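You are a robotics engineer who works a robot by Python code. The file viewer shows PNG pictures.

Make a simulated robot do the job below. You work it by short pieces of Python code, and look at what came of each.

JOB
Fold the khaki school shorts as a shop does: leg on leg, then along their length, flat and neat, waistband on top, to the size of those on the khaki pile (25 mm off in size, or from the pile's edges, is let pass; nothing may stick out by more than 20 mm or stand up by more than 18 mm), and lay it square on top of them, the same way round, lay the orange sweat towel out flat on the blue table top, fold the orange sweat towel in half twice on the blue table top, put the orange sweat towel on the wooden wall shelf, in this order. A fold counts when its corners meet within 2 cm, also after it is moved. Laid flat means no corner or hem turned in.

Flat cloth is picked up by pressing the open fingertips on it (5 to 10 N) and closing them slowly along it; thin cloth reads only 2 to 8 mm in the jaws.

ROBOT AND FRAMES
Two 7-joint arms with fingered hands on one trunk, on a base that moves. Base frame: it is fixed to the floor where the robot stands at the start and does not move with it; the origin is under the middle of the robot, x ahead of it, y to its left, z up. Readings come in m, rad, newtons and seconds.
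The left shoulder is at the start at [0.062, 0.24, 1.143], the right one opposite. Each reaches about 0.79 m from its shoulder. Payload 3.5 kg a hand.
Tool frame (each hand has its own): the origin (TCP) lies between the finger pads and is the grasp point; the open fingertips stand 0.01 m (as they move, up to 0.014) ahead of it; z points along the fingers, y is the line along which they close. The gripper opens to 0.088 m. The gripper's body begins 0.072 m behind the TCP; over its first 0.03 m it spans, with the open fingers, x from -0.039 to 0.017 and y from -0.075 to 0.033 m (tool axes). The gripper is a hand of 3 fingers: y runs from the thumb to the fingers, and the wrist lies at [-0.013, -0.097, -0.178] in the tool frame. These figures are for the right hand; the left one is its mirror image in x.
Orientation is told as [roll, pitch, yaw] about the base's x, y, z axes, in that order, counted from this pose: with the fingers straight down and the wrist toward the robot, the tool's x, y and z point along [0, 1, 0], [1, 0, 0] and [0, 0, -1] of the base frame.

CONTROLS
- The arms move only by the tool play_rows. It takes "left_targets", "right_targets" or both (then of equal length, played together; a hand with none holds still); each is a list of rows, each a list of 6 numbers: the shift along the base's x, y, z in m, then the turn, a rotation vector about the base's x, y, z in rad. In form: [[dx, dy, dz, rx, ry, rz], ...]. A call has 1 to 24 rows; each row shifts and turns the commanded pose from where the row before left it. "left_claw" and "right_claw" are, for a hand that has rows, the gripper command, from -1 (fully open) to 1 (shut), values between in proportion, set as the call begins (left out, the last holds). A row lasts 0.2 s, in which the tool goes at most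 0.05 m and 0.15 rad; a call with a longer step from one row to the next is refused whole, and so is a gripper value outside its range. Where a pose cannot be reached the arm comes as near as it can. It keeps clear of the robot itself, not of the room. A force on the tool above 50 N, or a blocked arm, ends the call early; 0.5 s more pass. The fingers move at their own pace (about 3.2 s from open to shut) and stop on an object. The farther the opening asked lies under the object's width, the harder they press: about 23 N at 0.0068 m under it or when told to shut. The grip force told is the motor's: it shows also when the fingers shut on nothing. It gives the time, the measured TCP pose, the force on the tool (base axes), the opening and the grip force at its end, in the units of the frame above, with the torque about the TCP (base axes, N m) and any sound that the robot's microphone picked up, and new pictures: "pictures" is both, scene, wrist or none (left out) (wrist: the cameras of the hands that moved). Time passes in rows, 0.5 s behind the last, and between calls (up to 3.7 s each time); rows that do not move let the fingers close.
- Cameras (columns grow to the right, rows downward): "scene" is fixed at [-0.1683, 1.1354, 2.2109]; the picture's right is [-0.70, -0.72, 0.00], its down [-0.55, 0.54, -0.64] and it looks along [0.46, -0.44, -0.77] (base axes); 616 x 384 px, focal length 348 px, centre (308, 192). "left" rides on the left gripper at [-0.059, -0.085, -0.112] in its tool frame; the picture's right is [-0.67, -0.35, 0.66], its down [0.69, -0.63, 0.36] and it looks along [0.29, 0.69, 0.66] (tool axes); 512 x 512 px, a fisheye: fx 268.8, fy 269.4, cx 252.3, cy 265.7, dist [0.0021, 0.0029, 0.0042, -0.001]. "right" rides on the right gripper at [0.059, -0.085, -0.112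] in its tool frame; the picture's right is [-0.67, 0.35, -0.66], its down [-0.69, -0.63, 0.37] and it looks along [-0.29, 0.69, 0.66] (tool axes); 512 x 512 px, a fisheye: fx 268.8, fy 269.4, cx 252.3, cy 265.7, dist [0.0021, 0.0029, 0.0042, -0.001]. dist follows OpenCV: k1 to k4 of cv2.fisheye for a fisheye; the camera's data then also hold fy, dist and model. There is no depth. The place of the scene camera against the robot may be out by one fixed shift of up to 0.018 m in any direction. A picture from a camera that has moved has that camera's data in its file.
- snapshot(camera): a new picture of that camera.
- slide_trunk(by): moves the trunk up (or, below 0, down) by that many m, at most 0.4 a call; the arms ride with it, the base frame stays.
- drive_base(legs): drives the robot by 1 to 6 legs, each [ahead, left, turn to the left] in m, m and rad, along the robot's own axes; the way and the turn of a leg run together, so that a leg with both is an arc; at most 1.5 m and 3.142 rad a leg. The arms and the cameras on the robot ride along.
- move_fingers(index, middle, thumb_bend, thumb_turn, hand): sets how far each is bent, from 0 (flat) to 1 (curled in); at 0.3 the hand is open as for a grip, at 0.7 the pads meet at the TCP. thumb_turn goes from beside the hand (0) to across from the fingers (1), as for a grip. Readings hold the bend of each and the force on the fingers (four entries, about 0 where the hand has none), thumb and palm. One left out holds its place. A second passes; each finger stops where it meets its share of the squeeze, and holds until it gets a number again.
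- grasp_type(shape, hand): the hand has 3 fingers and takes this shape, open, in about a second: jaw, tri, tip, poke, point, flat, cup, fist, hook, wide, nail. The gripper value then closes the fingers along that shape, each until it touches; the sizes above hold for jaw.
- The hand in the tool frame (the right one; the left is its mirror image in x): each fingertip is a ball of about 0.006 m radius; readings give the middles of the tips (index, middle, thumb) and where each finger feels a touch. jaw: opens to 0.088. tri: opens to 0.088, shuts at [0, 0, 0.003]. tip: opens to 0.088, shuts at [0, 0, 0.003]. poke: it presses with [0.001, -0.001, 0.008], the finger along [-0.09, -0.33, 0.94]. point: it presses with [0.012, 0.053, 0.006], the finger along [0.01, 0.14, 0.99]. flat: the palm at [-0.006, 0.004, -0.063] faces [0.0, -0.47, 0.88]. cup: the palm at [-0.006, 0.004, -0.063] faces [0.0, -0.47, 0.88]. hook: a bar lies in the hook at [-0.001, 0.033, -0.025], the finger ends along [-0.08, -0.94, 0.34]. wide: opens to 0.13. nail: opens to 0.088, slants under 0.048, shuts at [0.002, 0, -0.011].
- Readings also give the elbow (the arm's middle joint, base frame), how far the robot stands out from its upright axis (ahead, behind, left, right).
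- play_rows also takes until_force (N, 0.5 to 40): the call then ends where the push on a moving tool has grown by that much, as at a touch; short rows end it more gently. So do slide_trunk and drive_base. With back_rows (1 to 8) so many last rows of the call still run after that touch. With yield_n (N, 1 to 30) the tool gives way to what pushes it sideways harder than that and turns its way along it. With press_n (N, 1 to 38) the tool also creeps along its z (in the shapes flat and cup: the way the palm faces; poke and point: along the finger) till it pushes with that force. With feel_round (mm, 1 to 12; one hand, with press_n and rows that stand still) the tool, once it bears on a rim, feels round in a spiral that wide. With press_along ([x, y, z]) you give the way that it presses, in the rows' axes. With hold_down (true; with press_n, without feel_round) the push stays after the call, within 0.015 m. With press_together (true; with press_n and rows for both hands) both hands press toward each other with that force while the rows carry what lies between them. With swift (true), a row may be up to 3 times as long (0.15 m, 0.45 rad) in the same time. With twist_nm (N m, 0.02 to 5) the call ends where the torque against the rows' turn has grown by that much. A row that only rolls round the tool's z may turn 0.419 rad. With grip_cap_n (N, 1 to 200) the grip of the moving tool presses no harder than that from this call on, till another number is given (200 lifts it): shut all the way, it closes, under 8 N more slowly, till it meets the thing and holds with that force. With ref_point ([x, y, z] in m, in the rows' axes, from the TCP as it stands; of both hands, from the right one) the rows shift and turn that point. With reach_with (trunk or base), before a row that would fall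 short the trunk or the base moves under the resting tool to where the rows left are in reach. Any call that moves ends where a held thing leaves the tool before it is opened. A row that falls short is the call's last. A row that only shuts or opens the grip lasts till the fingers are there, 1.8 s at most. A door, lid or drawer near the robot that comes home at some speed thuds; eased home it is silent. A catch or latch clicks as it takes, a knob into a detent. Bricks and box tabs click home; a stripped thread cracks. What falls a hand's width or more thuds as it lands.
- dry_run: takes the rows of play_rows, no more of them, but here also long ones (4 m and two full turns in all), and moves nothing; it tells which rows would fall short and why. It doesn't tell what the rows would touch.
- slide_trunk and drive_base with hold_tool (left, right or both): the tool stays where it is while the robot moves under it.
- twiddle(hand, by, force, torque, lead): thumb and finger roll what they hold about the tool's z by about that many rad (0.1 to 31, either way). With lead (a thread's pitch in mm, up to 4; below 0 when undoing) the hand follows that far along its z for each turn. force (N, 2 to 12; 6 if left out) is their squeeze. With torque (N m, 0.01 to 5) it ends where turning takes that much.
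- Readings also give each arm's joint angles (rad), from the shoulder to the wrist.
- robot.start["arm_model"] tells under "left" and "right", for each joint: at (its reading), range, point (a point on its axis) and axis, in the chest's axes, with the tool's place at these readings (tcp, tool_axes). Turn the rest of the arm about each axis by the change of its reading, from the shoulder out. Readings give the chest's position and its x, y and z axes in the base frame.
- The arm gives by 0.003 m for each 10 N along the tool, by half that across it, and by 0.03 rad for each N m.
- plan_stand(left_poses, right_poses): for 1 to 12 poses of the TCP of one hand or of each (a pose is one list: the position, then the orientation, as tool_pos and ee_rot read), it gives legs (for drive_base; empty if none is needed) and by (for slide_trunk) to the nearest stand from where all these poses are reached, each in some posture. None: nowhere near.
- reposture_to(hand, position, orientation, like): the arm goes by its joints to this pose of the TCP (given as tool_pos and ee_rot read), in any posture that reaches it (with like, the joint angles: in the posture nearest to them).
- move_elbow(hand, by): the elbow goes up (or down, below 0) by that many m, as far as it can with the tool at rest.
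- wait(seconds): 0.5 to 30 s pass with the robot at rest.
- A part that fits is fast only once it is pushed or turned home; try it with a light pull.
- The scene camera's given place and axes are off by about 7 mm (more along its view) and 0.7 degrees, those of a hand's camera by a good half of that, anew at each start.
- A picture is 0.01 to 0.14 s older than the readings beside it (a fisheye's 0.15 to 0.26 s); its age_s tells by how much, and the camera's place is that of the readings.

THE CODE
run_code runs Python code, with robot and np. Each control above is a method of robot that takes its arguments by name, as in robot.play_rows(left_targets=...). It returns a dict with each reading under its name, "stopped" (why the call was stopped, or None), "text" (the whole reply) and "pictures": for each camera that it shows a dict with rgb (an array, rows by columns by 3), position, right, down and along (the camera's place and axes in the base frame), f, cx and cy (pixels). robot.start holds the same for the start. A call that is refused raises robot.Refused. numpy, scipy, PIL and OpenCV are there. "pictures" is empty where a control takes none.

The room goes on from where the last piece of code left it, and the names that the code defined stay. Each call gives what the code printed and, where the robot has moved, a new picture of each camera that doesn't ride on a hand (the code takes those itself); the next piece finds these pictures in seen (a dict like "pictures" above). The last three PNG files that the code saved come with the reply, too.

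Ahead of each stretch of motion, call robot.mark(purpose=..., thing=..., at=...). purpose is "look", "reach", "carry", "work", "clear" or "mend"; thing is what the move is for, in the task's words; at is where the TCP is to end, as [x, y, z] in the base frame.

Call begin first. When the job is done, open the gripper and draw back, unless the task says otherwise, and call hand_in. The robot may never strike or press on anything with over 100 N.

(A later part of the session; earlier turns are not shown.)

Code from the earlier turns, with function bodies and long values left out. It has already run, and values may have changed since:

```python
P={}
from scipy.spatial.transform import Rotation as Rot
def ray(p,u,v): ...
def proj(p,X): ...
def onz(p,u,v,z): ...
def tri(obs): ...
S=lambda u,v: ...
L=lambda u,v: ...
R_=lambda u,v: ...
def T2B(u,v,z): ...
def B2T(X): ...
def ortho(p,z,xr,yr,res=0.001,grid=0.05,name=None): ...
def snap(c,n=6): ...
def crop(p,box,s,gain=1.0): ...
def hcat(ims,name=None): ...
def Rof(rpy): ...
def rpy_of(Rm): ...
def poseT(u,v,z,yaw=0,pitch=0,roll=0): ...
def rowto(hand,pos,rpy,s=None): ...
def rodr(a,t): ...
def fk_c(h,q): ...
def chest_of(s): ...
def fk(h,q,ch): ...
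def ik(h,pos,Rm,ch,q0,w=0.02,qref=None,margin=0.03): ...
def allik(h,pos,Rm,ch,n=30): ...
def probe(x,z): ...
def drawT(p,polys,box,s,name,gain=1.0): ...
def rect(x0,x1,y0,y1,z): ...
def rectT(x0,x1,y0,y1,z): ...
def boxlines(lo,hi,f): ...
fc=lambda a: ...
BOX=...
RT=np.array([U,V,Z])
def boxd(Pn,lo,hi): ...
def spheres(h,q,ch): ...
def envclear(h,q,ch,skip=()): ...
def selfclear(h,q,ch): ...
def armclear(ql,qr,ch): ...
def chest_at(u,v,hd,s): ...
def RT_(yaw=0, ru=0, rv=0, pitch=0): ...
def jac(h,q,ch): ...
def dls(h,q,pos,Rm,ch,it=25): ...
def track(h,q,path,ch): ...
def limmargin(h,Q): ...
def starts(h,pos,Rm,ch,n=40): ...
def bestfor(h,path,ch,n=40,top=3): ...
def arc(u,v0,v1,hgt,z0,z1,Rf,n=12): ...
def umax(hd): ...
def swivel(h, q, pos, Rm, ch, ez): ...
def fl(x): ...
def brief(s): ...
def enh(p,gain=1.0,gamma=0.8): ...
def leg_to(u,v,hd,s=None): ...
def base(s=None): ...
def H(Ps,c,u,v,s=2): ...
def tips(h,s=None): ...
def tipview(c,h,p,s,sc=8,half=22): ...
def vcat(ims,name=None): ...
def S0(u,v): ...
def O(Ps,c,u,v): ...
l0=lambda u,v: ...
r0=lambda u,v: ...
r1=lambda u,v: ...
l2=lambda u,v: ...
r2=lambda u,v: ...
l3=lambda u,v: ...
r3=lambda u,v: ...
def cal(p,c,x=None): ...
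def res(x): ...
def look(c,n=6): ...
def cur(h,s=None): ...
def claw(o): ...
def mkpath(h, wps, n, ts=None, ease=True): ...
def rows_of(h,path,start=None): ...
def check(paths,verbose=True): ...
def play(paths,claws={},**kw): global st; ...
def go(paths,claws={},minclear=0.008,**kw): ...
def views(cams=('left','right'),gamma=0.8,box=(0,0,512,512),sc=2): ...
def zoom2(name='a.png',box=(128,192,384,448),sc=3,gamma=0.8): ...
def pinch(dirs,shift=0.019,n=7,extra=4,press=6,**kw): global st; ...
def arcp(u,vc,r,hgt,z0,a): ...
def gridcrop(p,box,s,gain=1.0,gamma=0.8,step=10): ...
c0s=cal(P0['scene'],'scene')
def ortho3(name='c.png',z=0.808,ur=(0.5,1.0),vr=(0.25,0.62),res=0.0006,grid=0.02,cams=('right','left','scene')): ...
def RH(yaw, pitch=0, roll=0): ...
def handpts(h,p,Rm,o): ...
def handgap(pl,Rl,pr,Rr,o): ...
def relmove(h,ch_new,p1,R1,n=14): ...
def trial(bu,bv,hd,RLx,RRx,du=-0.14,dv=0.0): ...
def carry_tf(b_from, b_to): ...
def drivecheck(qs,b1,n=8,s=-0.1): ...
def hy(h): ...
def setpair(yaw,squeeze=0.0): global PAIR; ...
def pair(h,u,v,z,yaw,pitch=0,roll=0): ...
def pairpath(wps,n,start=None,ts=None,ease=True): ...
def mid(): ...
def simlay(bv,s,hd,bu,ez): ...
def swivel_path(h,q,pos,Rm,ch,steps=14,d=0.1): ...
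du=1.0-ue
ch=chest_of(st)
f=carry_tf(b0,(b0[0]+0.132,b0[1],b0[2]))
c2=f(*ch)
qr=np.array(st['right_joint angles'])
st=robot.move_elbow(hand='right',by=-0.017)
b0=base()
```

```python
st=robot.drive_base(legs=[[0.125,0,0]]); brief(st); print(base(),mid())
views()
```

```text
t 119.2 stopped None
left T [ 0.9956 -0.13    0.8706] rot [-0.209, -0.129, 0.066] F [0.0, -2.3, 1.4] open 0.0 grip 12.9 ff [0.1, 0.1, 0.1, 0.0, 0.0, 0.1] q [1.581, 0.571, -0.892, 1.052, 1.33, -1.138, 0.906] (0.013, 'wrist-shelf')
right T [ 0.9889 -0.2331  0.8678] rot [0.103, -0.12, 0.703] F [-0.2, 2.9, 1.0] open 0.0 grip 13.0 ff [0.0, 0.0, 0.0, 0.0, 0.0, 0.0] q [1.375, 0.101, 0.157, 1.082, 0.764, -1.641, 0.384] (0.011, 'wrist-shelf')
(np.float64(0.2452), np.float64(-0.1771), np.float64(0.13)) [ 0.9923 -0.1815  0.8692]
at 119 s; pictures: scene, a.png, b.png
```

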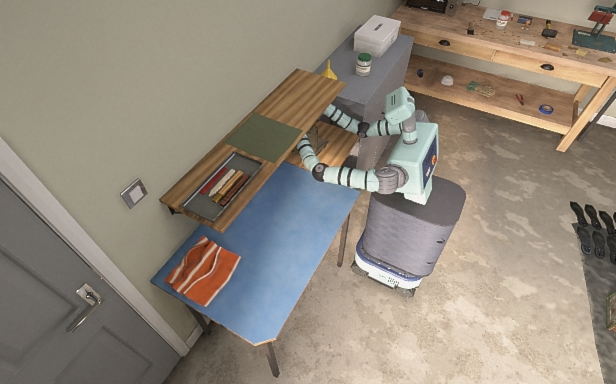

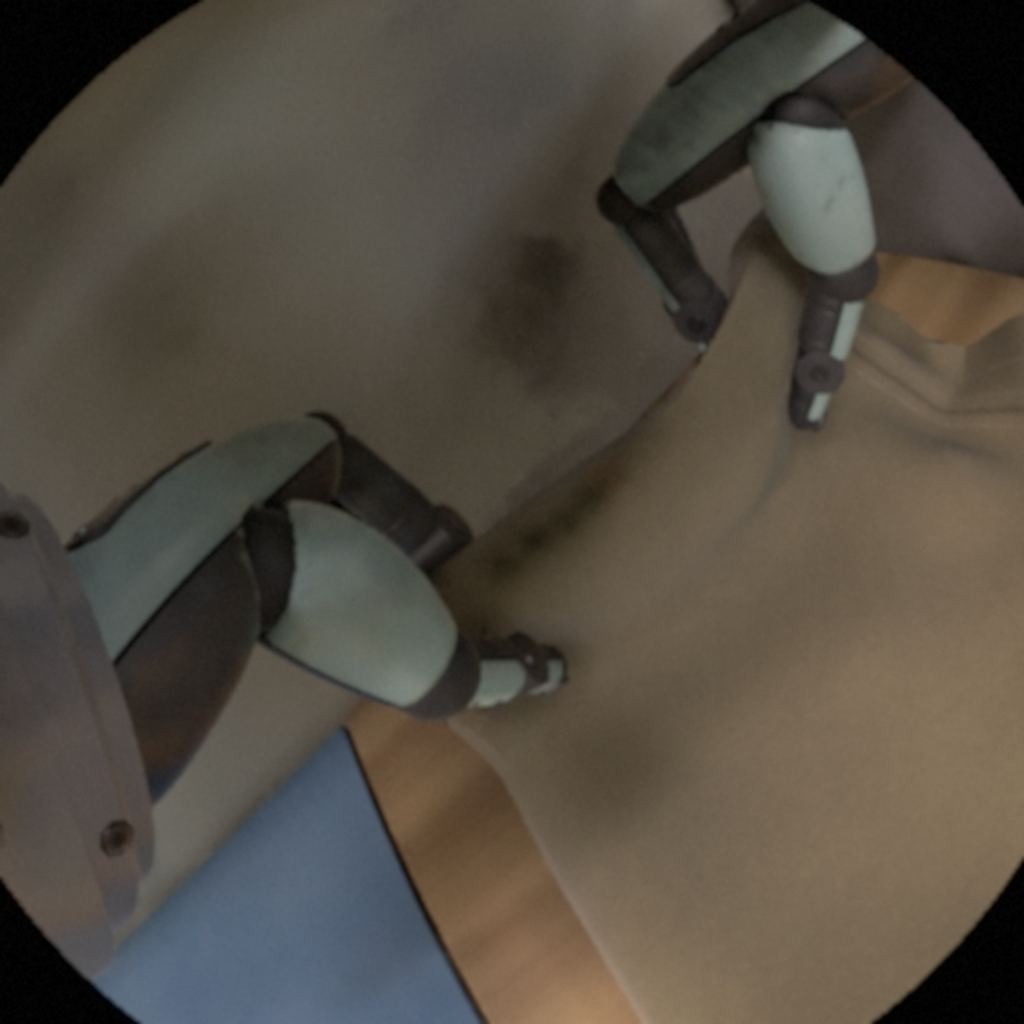

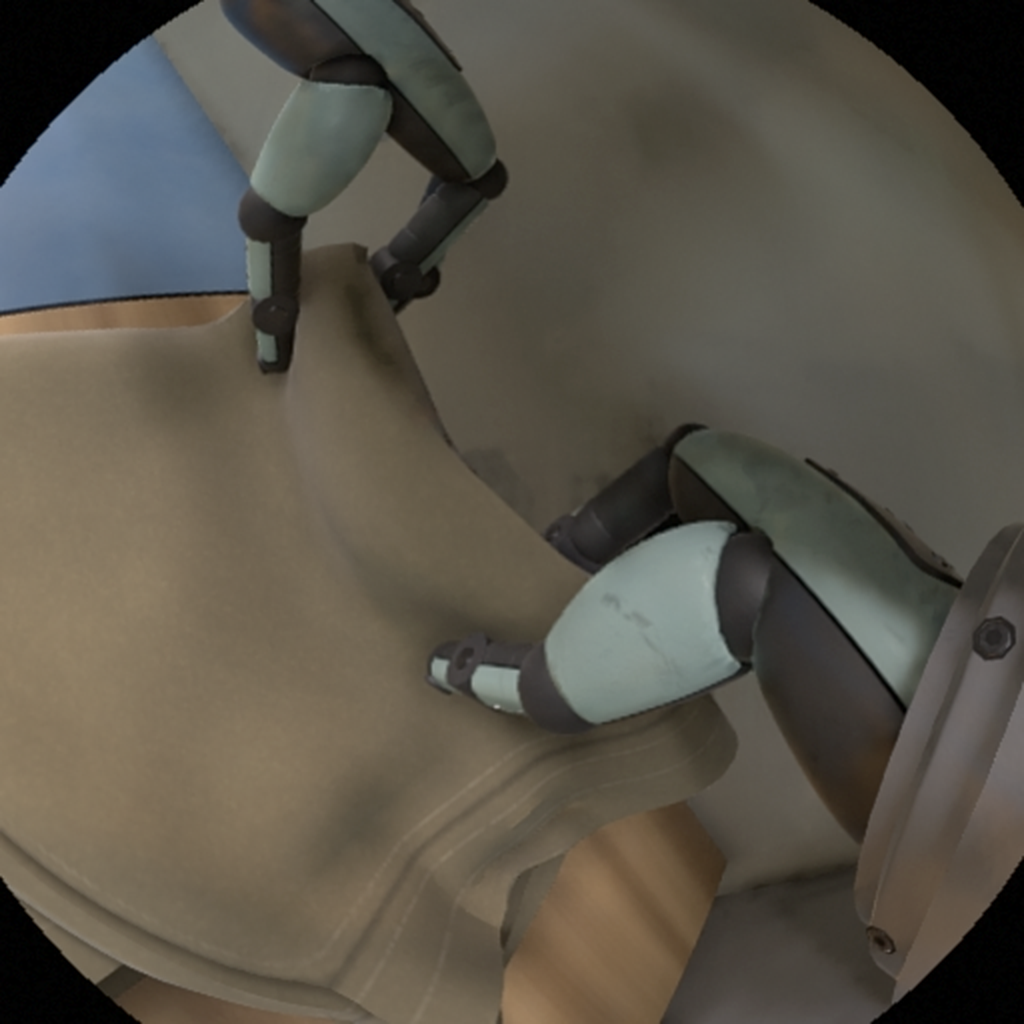

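```python
P['scene']=look('scene',8)
im=ortho3('c.png',z=0.835,ur=(0.72,1.1),vr=(-0.40,-0.03),res=0.0006,grid=0.02)
print(im.size if im is not None else None)
gridcrop(P['scene'],(280,110,370,190),12).save('a.png')
```

```text
(1851, 634)
at 119 s; pictures: c.png, a.png
```

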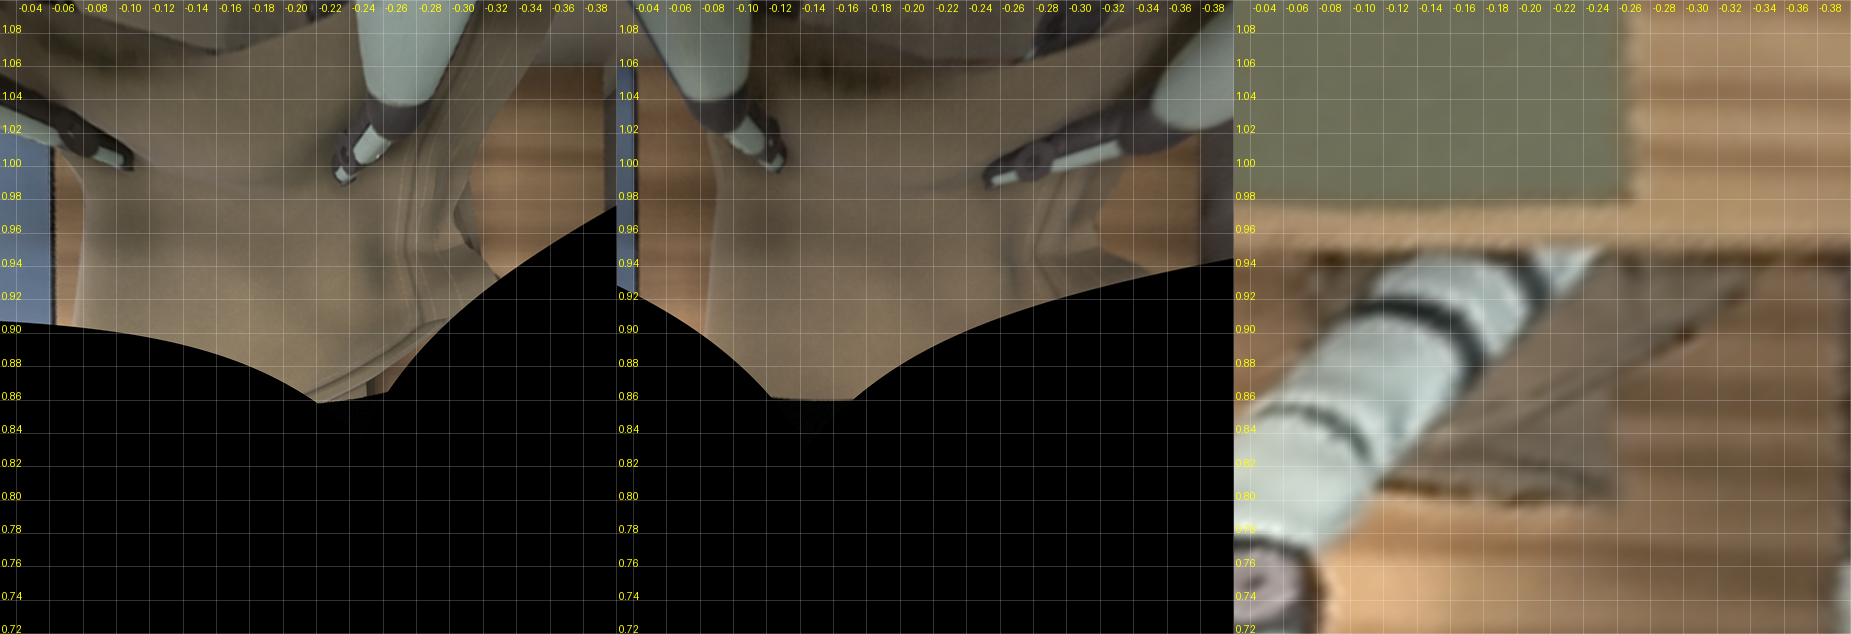

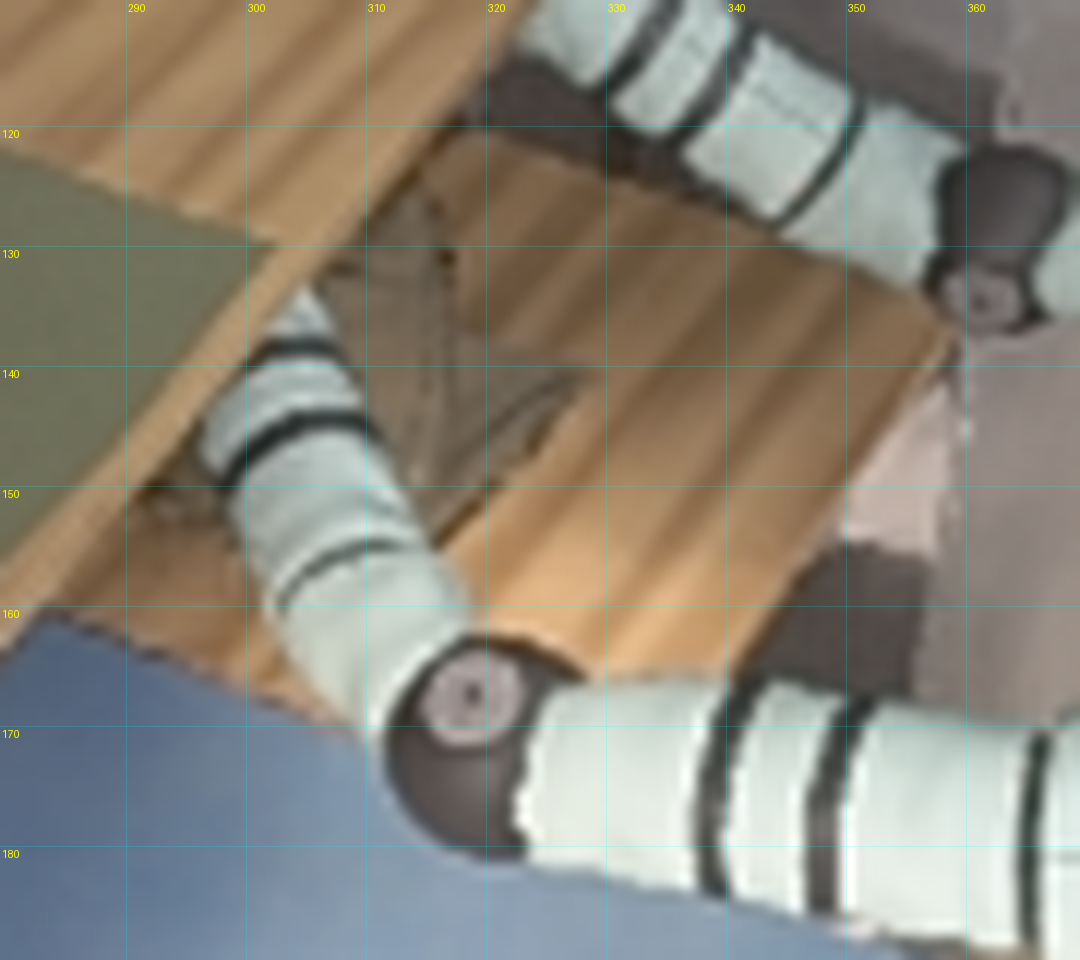

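```python
print(c0s['position'],P['scene']['position'])
c0=c0s
a=ortho(enh(c0,1.2,0.8),0.826,(0.74,1.0),(-0.38,-0.03),res=0.0004,grid=0.02)
b=ortho(enh(P['scene'],1.2,0.8),0.835,(0.74,1.0),(-0.38,-0.03),res=0.0004,grid=0.02)
hcat([a,b],'a.png')
hcat([gridcrop(c0,(280,115,340,170),15,gain=1.2),gridcrop(P['scene'],(280,115,340,170),15,gain=1.2)],'b.png')
```

```text
[-0.1678  1.1333  2.2058] [-0.1678  1.1333  2.2058]
at 119 s; pictures: a.png, b.png
```

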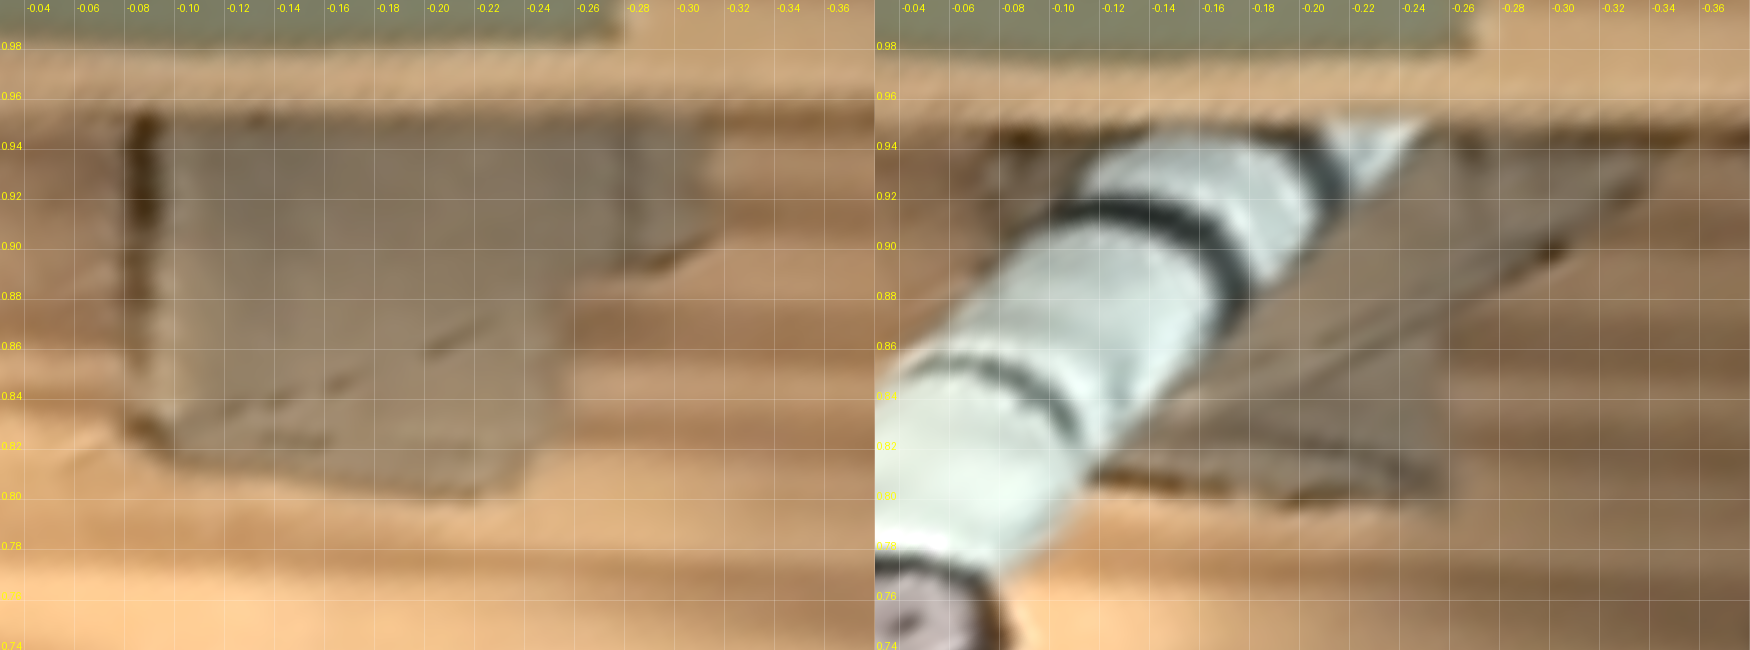

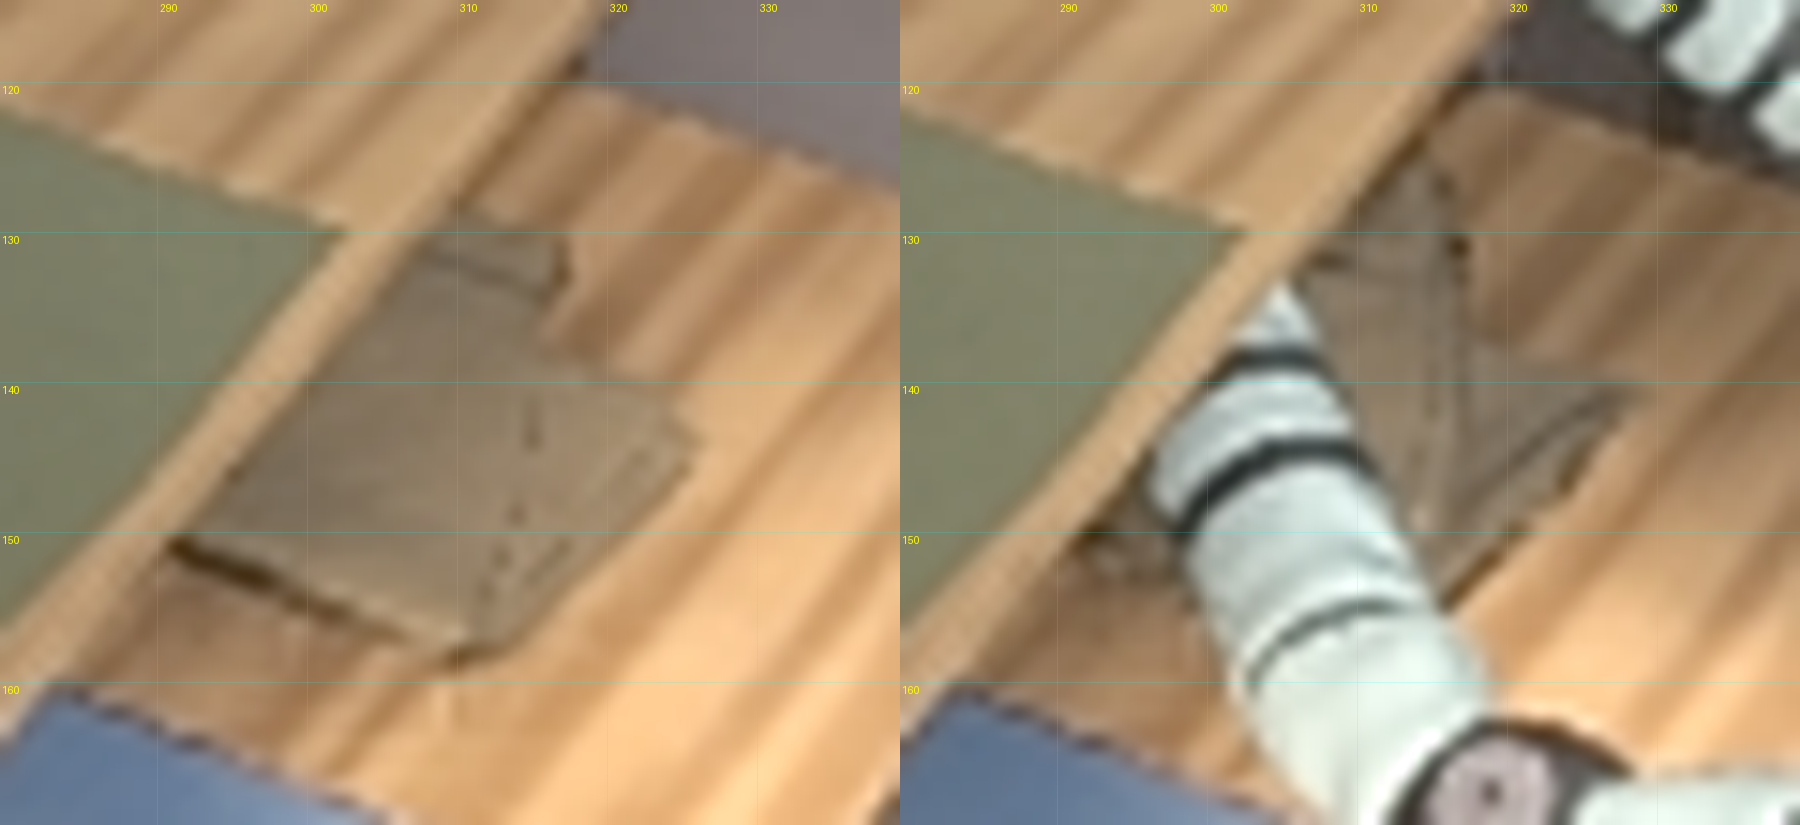

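```python
m=mid(); print(m)
for h in ('left','right'):
    p,R=pair(h,*m,0,-13); pc,Rc=cur(h)
    print(h,np.round(p-pc,4),np.degrees(Rot.from_matrix(R@Rc.T).as_rotvec()).round(1), np.round([B2T(t) for t in tips(h)],3).tolist())
    print('  axes y',np.round(Rc[:,1]@RT.T,2),'z',np.round(Rc[:,2]@RT.T,2))
pa=pairpath([(1.004,-0.183,0.856,0,-9)],4,start=(*m,0,-13)); check(pa)
pa=pairpath([(1.004,-0.183,0.856,0,-9),(1.02,-0.183,0.862,0,-10)],6,start=(*m,0,-13)); check(pa)
for h in pa:
    X=handpts(h,*pa[h][-1],0.088); X=X[0] if isinstance(X,tuple) else X
    print(h,np.round((np.array(X)@RT.T).max(0),3))
```

```text
[ 0.9923 -0.1815  0.8692]
left [ 0.0001 -0.0003  0.0004] [-0.2  0.2  0.1] [[0.993, -0.135, 0.869], [1.001, -0.123, 0.865], [0.981, -0.127, 0.866]]
  axes y [ 0.96 -0.23  0.13] z [ 0.07 -0.23 -0.97]
right [-0.0001  0.0003 -0.0004] [0.  0.2 0. ] [[0.99, -0.229, 0.865], [0.993, -0.243, 0.863], [0.975, -0.235, 0.863]]
  axes y [0.91 0.39 0.12] z [ 0.07  0.14 -0.99]
left ikerr 0.0000 (0.016, 'wrist-shelf') (0.151, 'upper-trunk') lim 0.79 maxstep 0.006 0.021 qend [ 1.62  0.48 -0.88  0.82  1.42 -1.14  0.76] elbow [0.665 0.082 0.996]
right ikerr 0.0003 (0.015, 'wrist-shelf') (0.118, 'upper-trunk') lim 0.51 maxstep 0.005 0.021 qend [ 1.46  0.13  0.16  0.86  0.77 -1.57  0.34] elbow [ 0.649 -0.364  0.934]
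arms (0.038, 'Lcam-Rcam')
dry: ['every row is in reach']
left ikerr 0.0001 (0.017, 'wrist-shelf') (0.143, 'upper-trunk') lim 0.63 maxstep 0.008 0.027 qend [ 1.67  0.42 -0.86  0.66  1.44 -1.1   0.65] elbow [0.668 0.061 1.006]
right ikerr 0.0000 (0.01, 'wrist-brR') (0.118, 'upper-trunk') lim 0.51 maxstep 0.008 0.027 qend [ 1.53  0.15  0.15  0.72  0.75 -1.46  0.28] elbow [ 0.657 -0.365  0.957]
arms (0.038, 'Lcam-Rcam')
dry: ['every row is in reach']
left [ 1.082 -0.056  1.027]
right [ 1.074 -0.208  1.028]
at 119 s; pictures: scene
```

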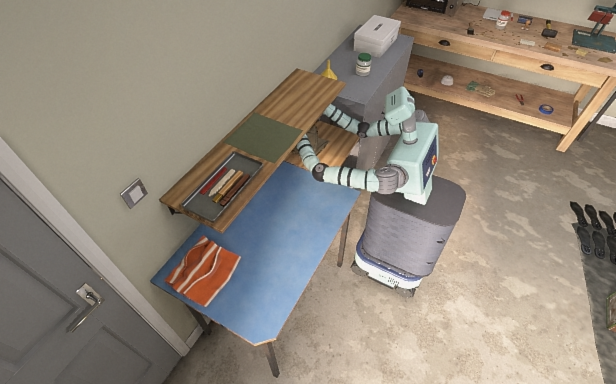

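```python
pa=pairpath([(1.004,-0.182,0.855,0,-9)],4,start=(*m,0,-13))
go(pa)
views()
ortho3('c.png',z=0.845,ur=(0.76,1.1),vr=(-0.40,-0.03),res=0.0006,grid=0.02)
```

```text
left ikerr 0.0000 (0.017, 'wrist-shelf') (0.151, 'upper-trunk') lim 0.79 maxstep 0.006 0.021 qend [ 1.62  0.48 -0.88  0.82  1.42 -1.14  0.76] elbow [0.665 0.083 0.995]
right ikerr 0.0003 (0.015, 'wrist-shelf') (0.118, 'upper-trunk') lim 0.51 maxstep 0.006 0.021 qend [ 1.46  0.13  0.16  0.86  0.76 -1.56  0.34] elbow [ 0.649 -0.364  0.934]
arms (0.038, 'Lcam-Rcam')
dry: ['every row is in reach']
t 120.5 stopped None
left T [ 1.0075 -0.1311  0.8561] rot [-0.229, -0.058, 0.073] F [-1.6, -3.4, 2.0] open 0.0 grip 12.9 ff [0.0, 0.0, 0.1, 0.1, 0.0, 0.0] q [1.621, 0.482, -0.874, 0.833, 1.414, -1.141, 0.777] (0.021, 'wrist-shelf')
right T [ 1.0006 -0.2335  0.8536] rot [0.133, -0.05, 0.702] F [-1.9, 1.4, 1.7] open 0.0 grip 12.6 ff [0.1, 0.0, 0.1, 0.0, 0.0, 0.0] q [1.454, 0.155, 0.101, 0.871, 0.819, -1.564, 0.368] (0.016, 'wrist-brR')
  >> left joints allow a turn about the tool's z of: [0.524, -0.873]
  >> right joints allow a turn about the tool's z of: [1.047, -0.524]
at 120 s; pictures: scene, a.png, b.png, c.png
```

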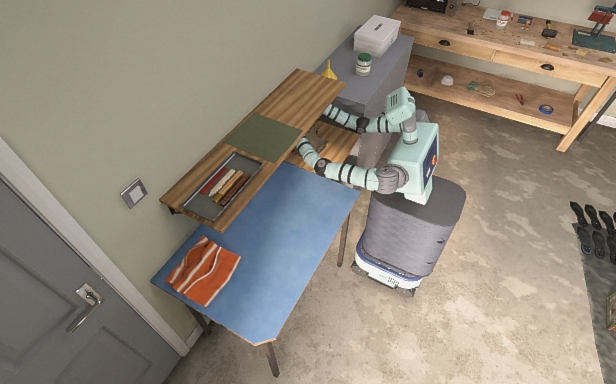

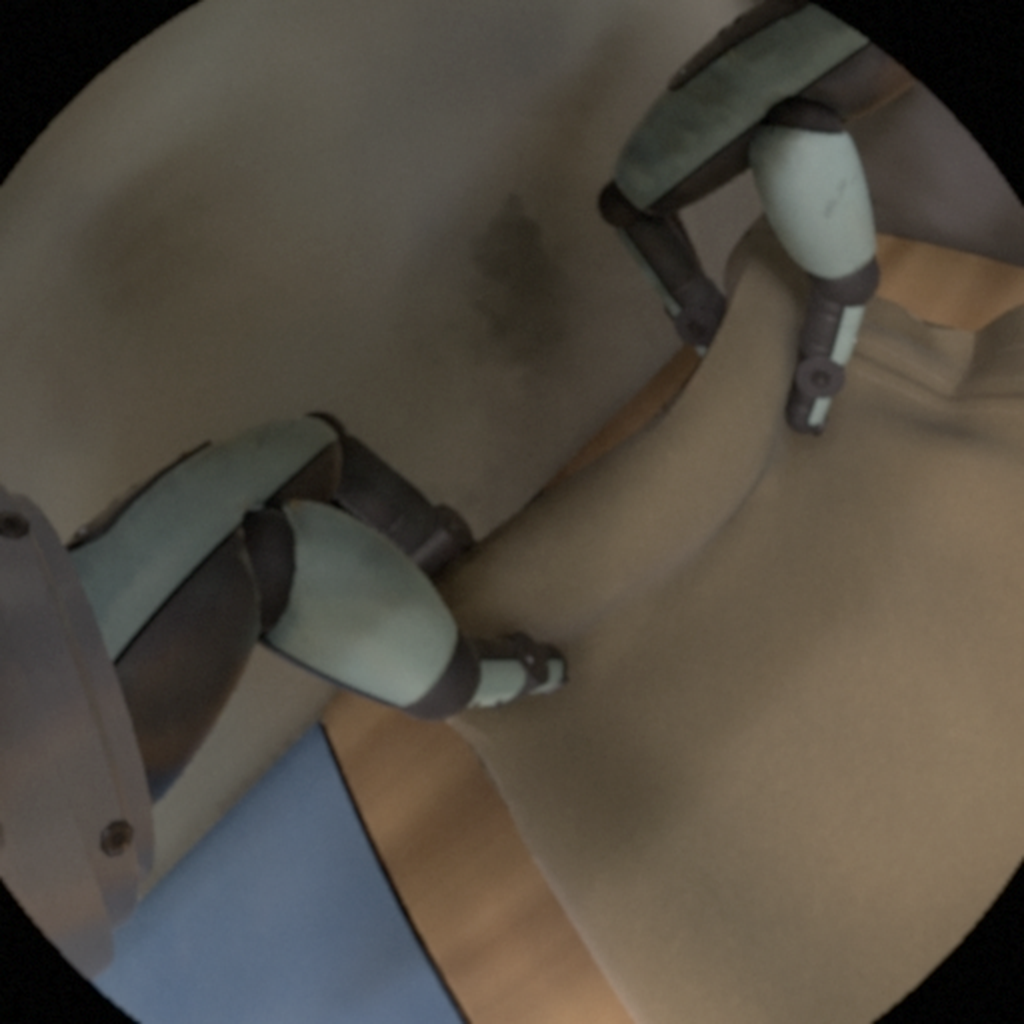

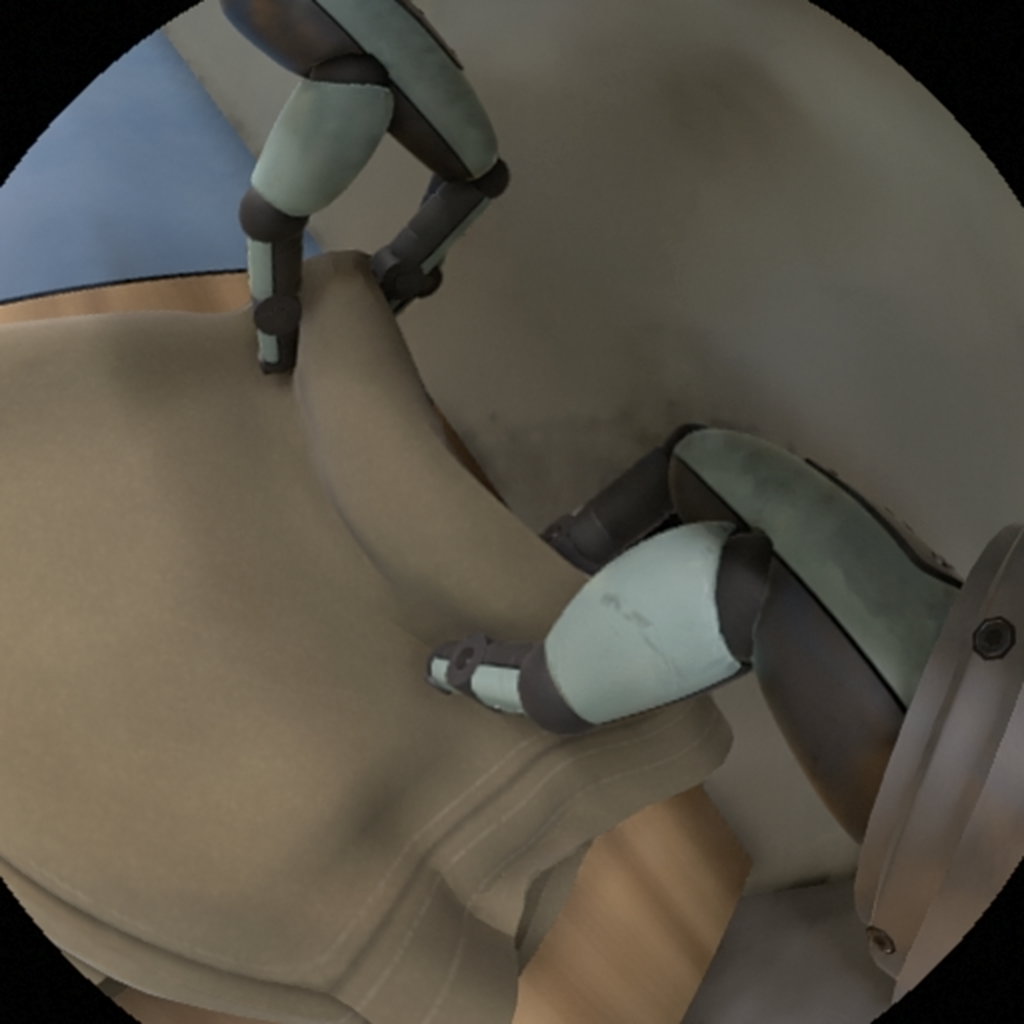

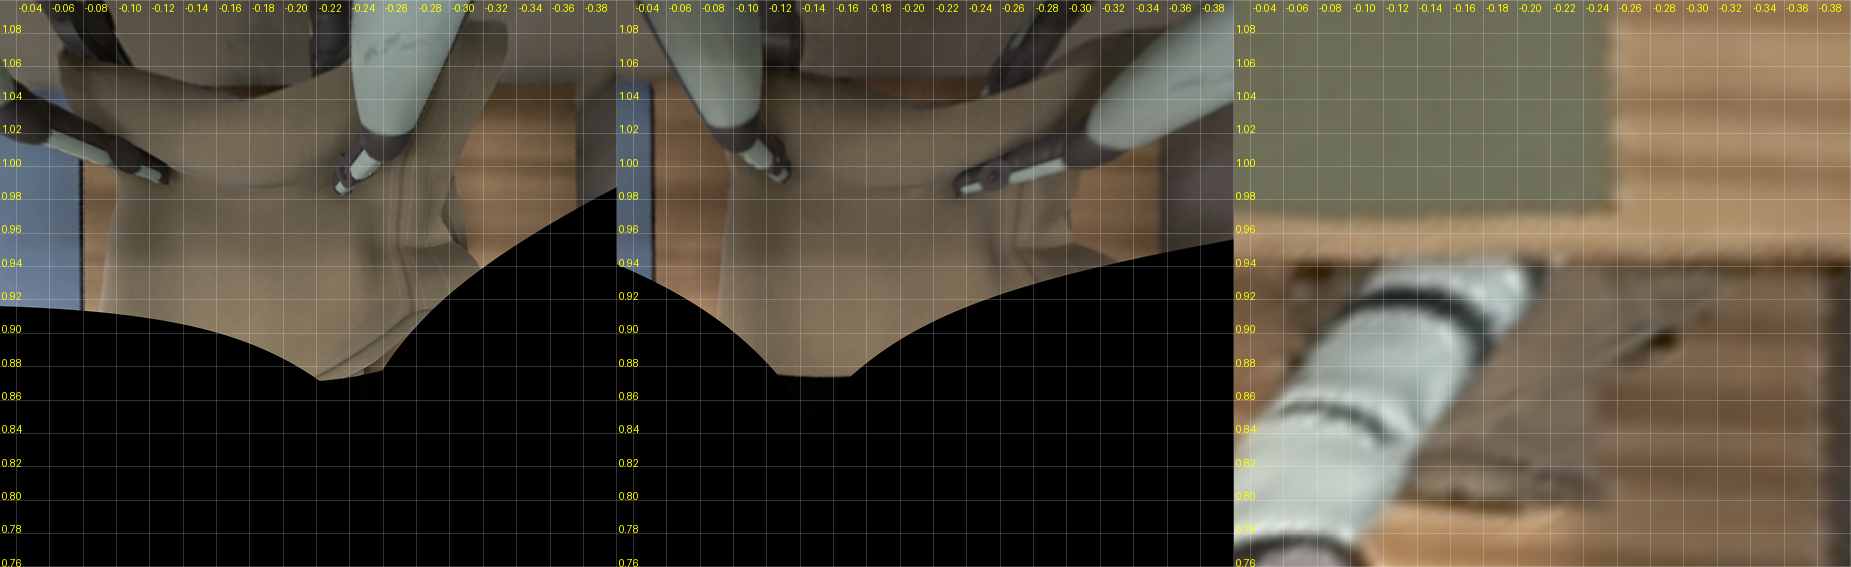

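```python
m=mid()
pa=pairpath([(1.025,-0.180,0.865,0,-13)],10,start=(*m,0,-9),ease=False)
for h in pa: pa[h]=[cur(h)]*2+pa[h]
for h in pa:
    X,r=handpts(h,*pa[h][-1],0.068); print(h,np.round(((X@RT.T)[:,0]+r).max(),3))
robot.mark(purpose='clear',thing='khaki school shorts',at=fl(T2B(1.025,-0.18,0.865)))
go(pa,{'left':0.068,'right':0.068})
views()
```

```text
left 1.086
right 1.079
left ikerr 0.0001 (0.019, 'wrist-shelf') (0.146, 'upper-trunk') lim 0.68 maxstep 0.002 0.007 qend [ 1.65  0.44 -0.86  0.71  1.39 -1.05  0.66] elbow [0.666 0.069 1.002]
right ikerr 0.0002 (0.015, 'wrist-brR') (0.124, 'upper-trunk') lim 0.56 maxstep 0.002 0.010 qend [ 1.51  0.17  0.08  0.75  0.78 -1.4   0.28] elbow [ 0.656 -0.37   0.953]
arms (0.037, 'Lcam-Rcam')
dry: ['every row is in reach']
t 124.7 stopped None
left T [ 1.0266 -0.1286  0.8669] rot [-0.209, -0.124, 0.066] F [1.1, -0.9, -0.5] open 0.0661 grip 0.1 ff [0.0, 0.1, 0.0, 0.1, 0.0, 0.0] q [1.649, 0.459, -0.864, 0.754, 1.381, -1.065, 0.689] (0.016, 'wrist-shelf')
right T [ 1.0208 -0.2308  0.8624] rot [0.108, -0.115, 0.703] F [-0.4, 1.8, 0.2] open 0.0676 grip 0.1 ff [0.0, 0.0, 0.0, 0.0, 0.1, 0.0] q [1.499, 0.171, 0.082, 0.784, 0.787, -1.428, 0.291] (0.013, 'wrist-brR')
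  >> left joints allow a turn about the tool's z of: [0.349, -0.698]
  >> right joints allow a turn about the tool's z of: [1.047, -0.349]
at 125 s; pictures: scene, a.png, b.png
```

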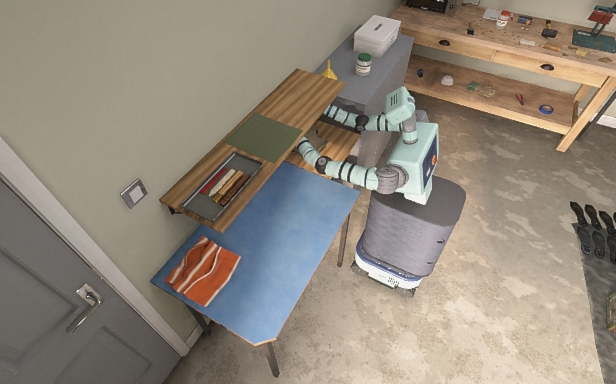

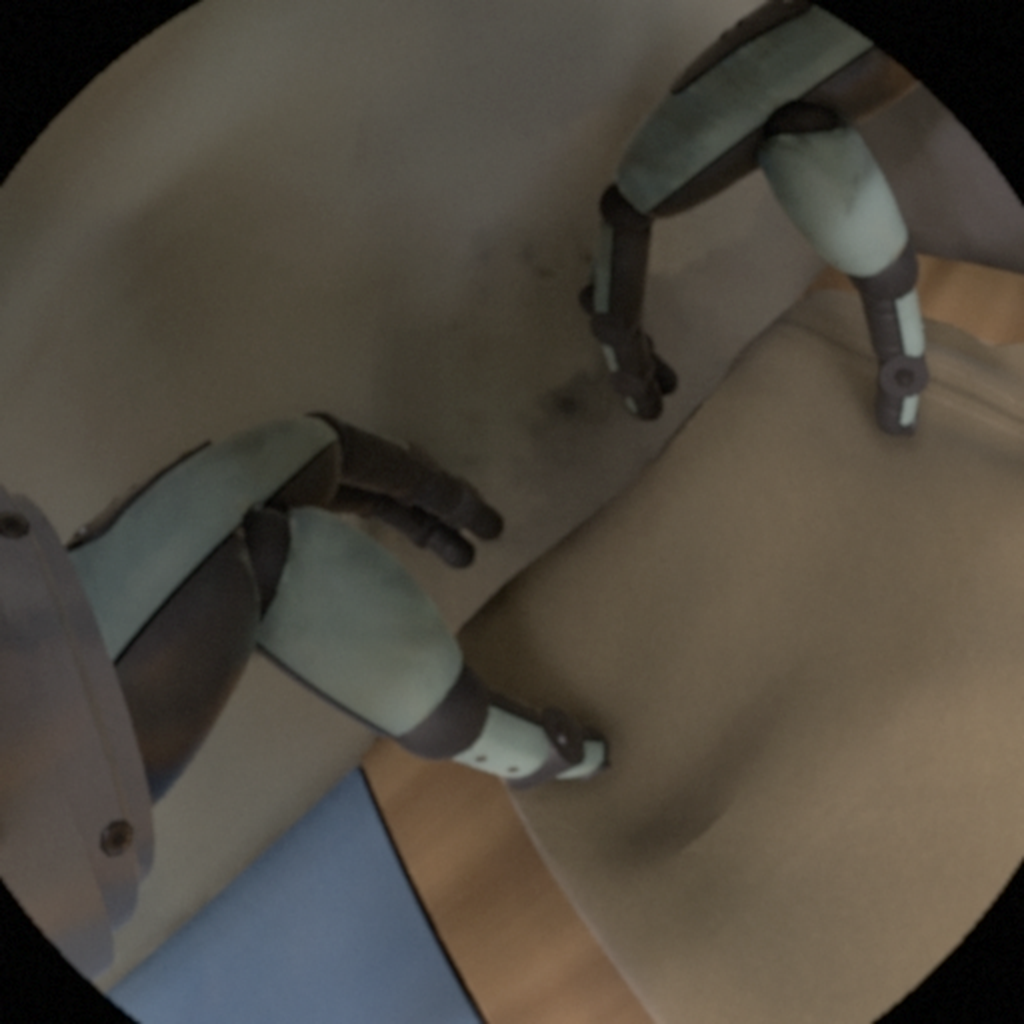

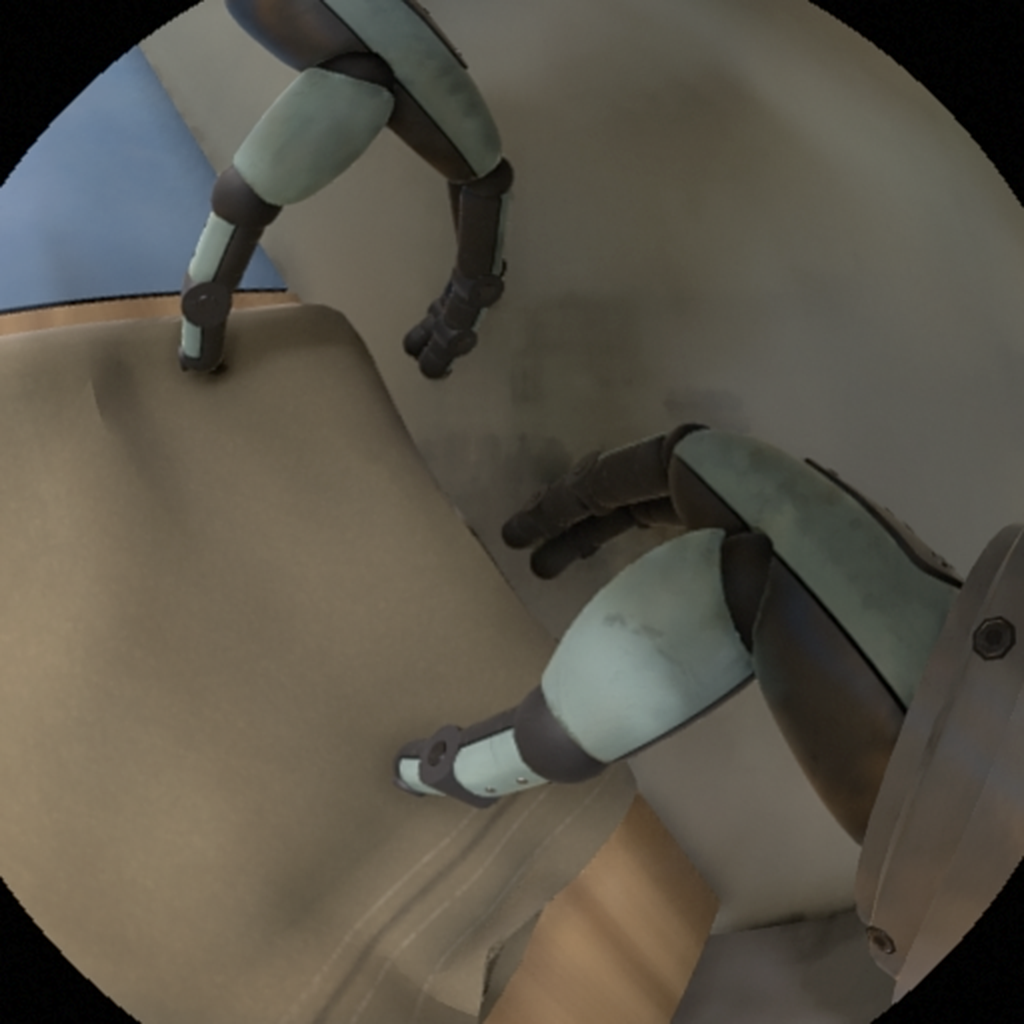

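```python
PA=dict(P)
ortho3('c.png',z=0.848,ur=(0.76,1.1),vr=(-0.40,-0.03),res=0.0006,grid=0.02)
for nm,a,b in [('kink',(992,345),(487,952)),('foldcorner',(458,635),(335,310))]:
    X,e=tri([H(PA,'left',*a),H(PA,'right',*b)]); print(nm,np.round(B2T(X),3),np.round(e,4))
m=mid()
pa=pairpath([(1.022,-0.18,0.885,0,-24),(0.97,-0.18,0.905,0,-30),(0.86,-0.18,0.91,0,-30)],12,start=(*m,0,-13)); check(pa)
for h in pa:
    print(h,[np.round(min(((X@RT.T)[:9,2]-r[:9])),3) for X,r in [handpts(h,*p,0.068) for p in pa[h]]])
    print(h,[np.round(max(((X@RT.T)[:9,0]+r[:9])),3) for X,r in [handpts(h,*p,0.068) for p in pa[h]]])
```

```text
kink [ 0.966 -0.292  0.855] [0.0008 0.0008]
foldcorner [ 1.041 -0.113  0.867] [0.0002 0.0002]
left ikerr 0.0004 (0.013, 'wrist-shelf') (0.151, 'upper-trunk') lim 0.54 maxstep 0.024 0.061 qend [ 1.35  0.85 -0.86  1.98  0.93 -1.4   1.54] elbow [0.62  0.208 0.964]
right ikerr 0.0000 (-0.001, 'fore-board') (0.082, 'upper-trunk') lim 0.39 maxstep 0.024 0.061 qend [ 0.97 -0.01 -0.01  1.98  0.75 -1.91  0.57] elbow [ 0.559 -0.364  0.804]
arms (0.038, 'Lcam-Rcam')
dry: ['every row is in reach']
left [np.float64(0.855), np.float64(0.859), np.float64(0.864), np.float64(0.869), np.float64(0.876), np.float64(0.881), np.float64(0.884), np.float64(0.886), np.float64(0.887), np.float64(0.887), np.float64(0.888), np.float64(0.888)]
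left [np.float64(1.083), np.float64(1.081), np.float64(1.078), np.float64(1.073), np.float64(1.056), np.float64(1.031), np.float64(1.008), np.float64(0.986), np.float64(0.963), np.float64(0.941), np.float64(0.924), np.float64(0.91)]
right [np.float64(0.852), np.float64(0.855), np.float64(0.86), np.float64(0.865), np.float64(0.871), np.float64(0.877), np.float64(0.879), np.float64(0.881), np.float64(0.882), np.float64(0.883), np.float64(0.883), np.float64(0.883)]
right [np.float64(1.076), np.float64(1.074), np.float64(1.071), np.float64(1.066), np.float64(1.049), np.float64(1.025), np.float64(1.002), np.float64(0.979), np.float64(0.956), np.float64(0.935), np.float64(0.917), np.float64(0.904)]
at 125 s; pictures: scene, c.png
```

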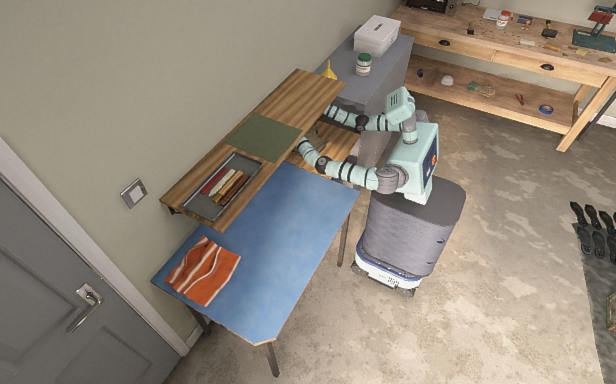

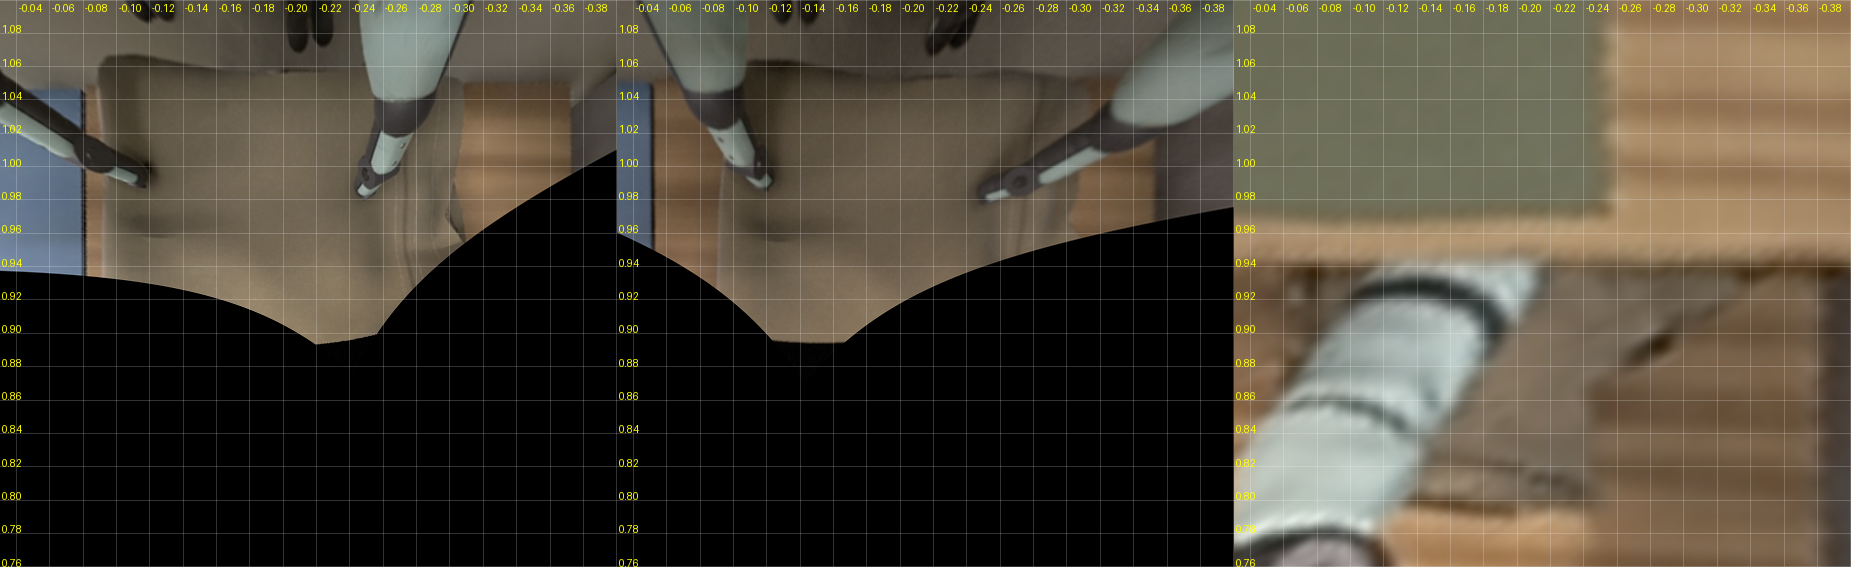

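```python
m=mid()
pa=pairpath([(1.02,-0.18,0.884,0,-23),(0.985,-0.18,0.902,0,-29),(0.94,-0.18,0.905,0,-29)],8,start=(*m,0,-13))
robot.mark(purpose='clear',thing='khaki school shorts',at=fl(T2B(0.94,-0.18,0.905)))
go(pa)
views(); PB=dict(P)
ortho3('c.png',z=0.848,ur=(0.76,1.1),vr=(-0.40,-0.03),res=0.0006,grid=0.02)
```

```text
left ikerr 0.0004 (0.013, 'wrist-shelf') (0.151, 'upper-trunk') lim 0.79 maxstep 0.020 0.064 qend [ 1.44  0.76 -0.88  1.61  0.95 -1.16  1.28] elbow [0.638 0.177 0.973]
right ikerr 0.0000 (-0.001, 'fore-board') (0.106, 'upper-trunk') lim 0.48 maxstep 0.020 0.064 qend [ 1.13  0.08  0.02  1.61  0.72 -1.65  0.45] elbow [ 0.599 -0.378  0.842]
arms (0.038, 'Lcam-Rcam')
dry: ['every row is in reach']
NOT MOVED
at 125 s; pictures: scene, a.png, b.png, c.png
```

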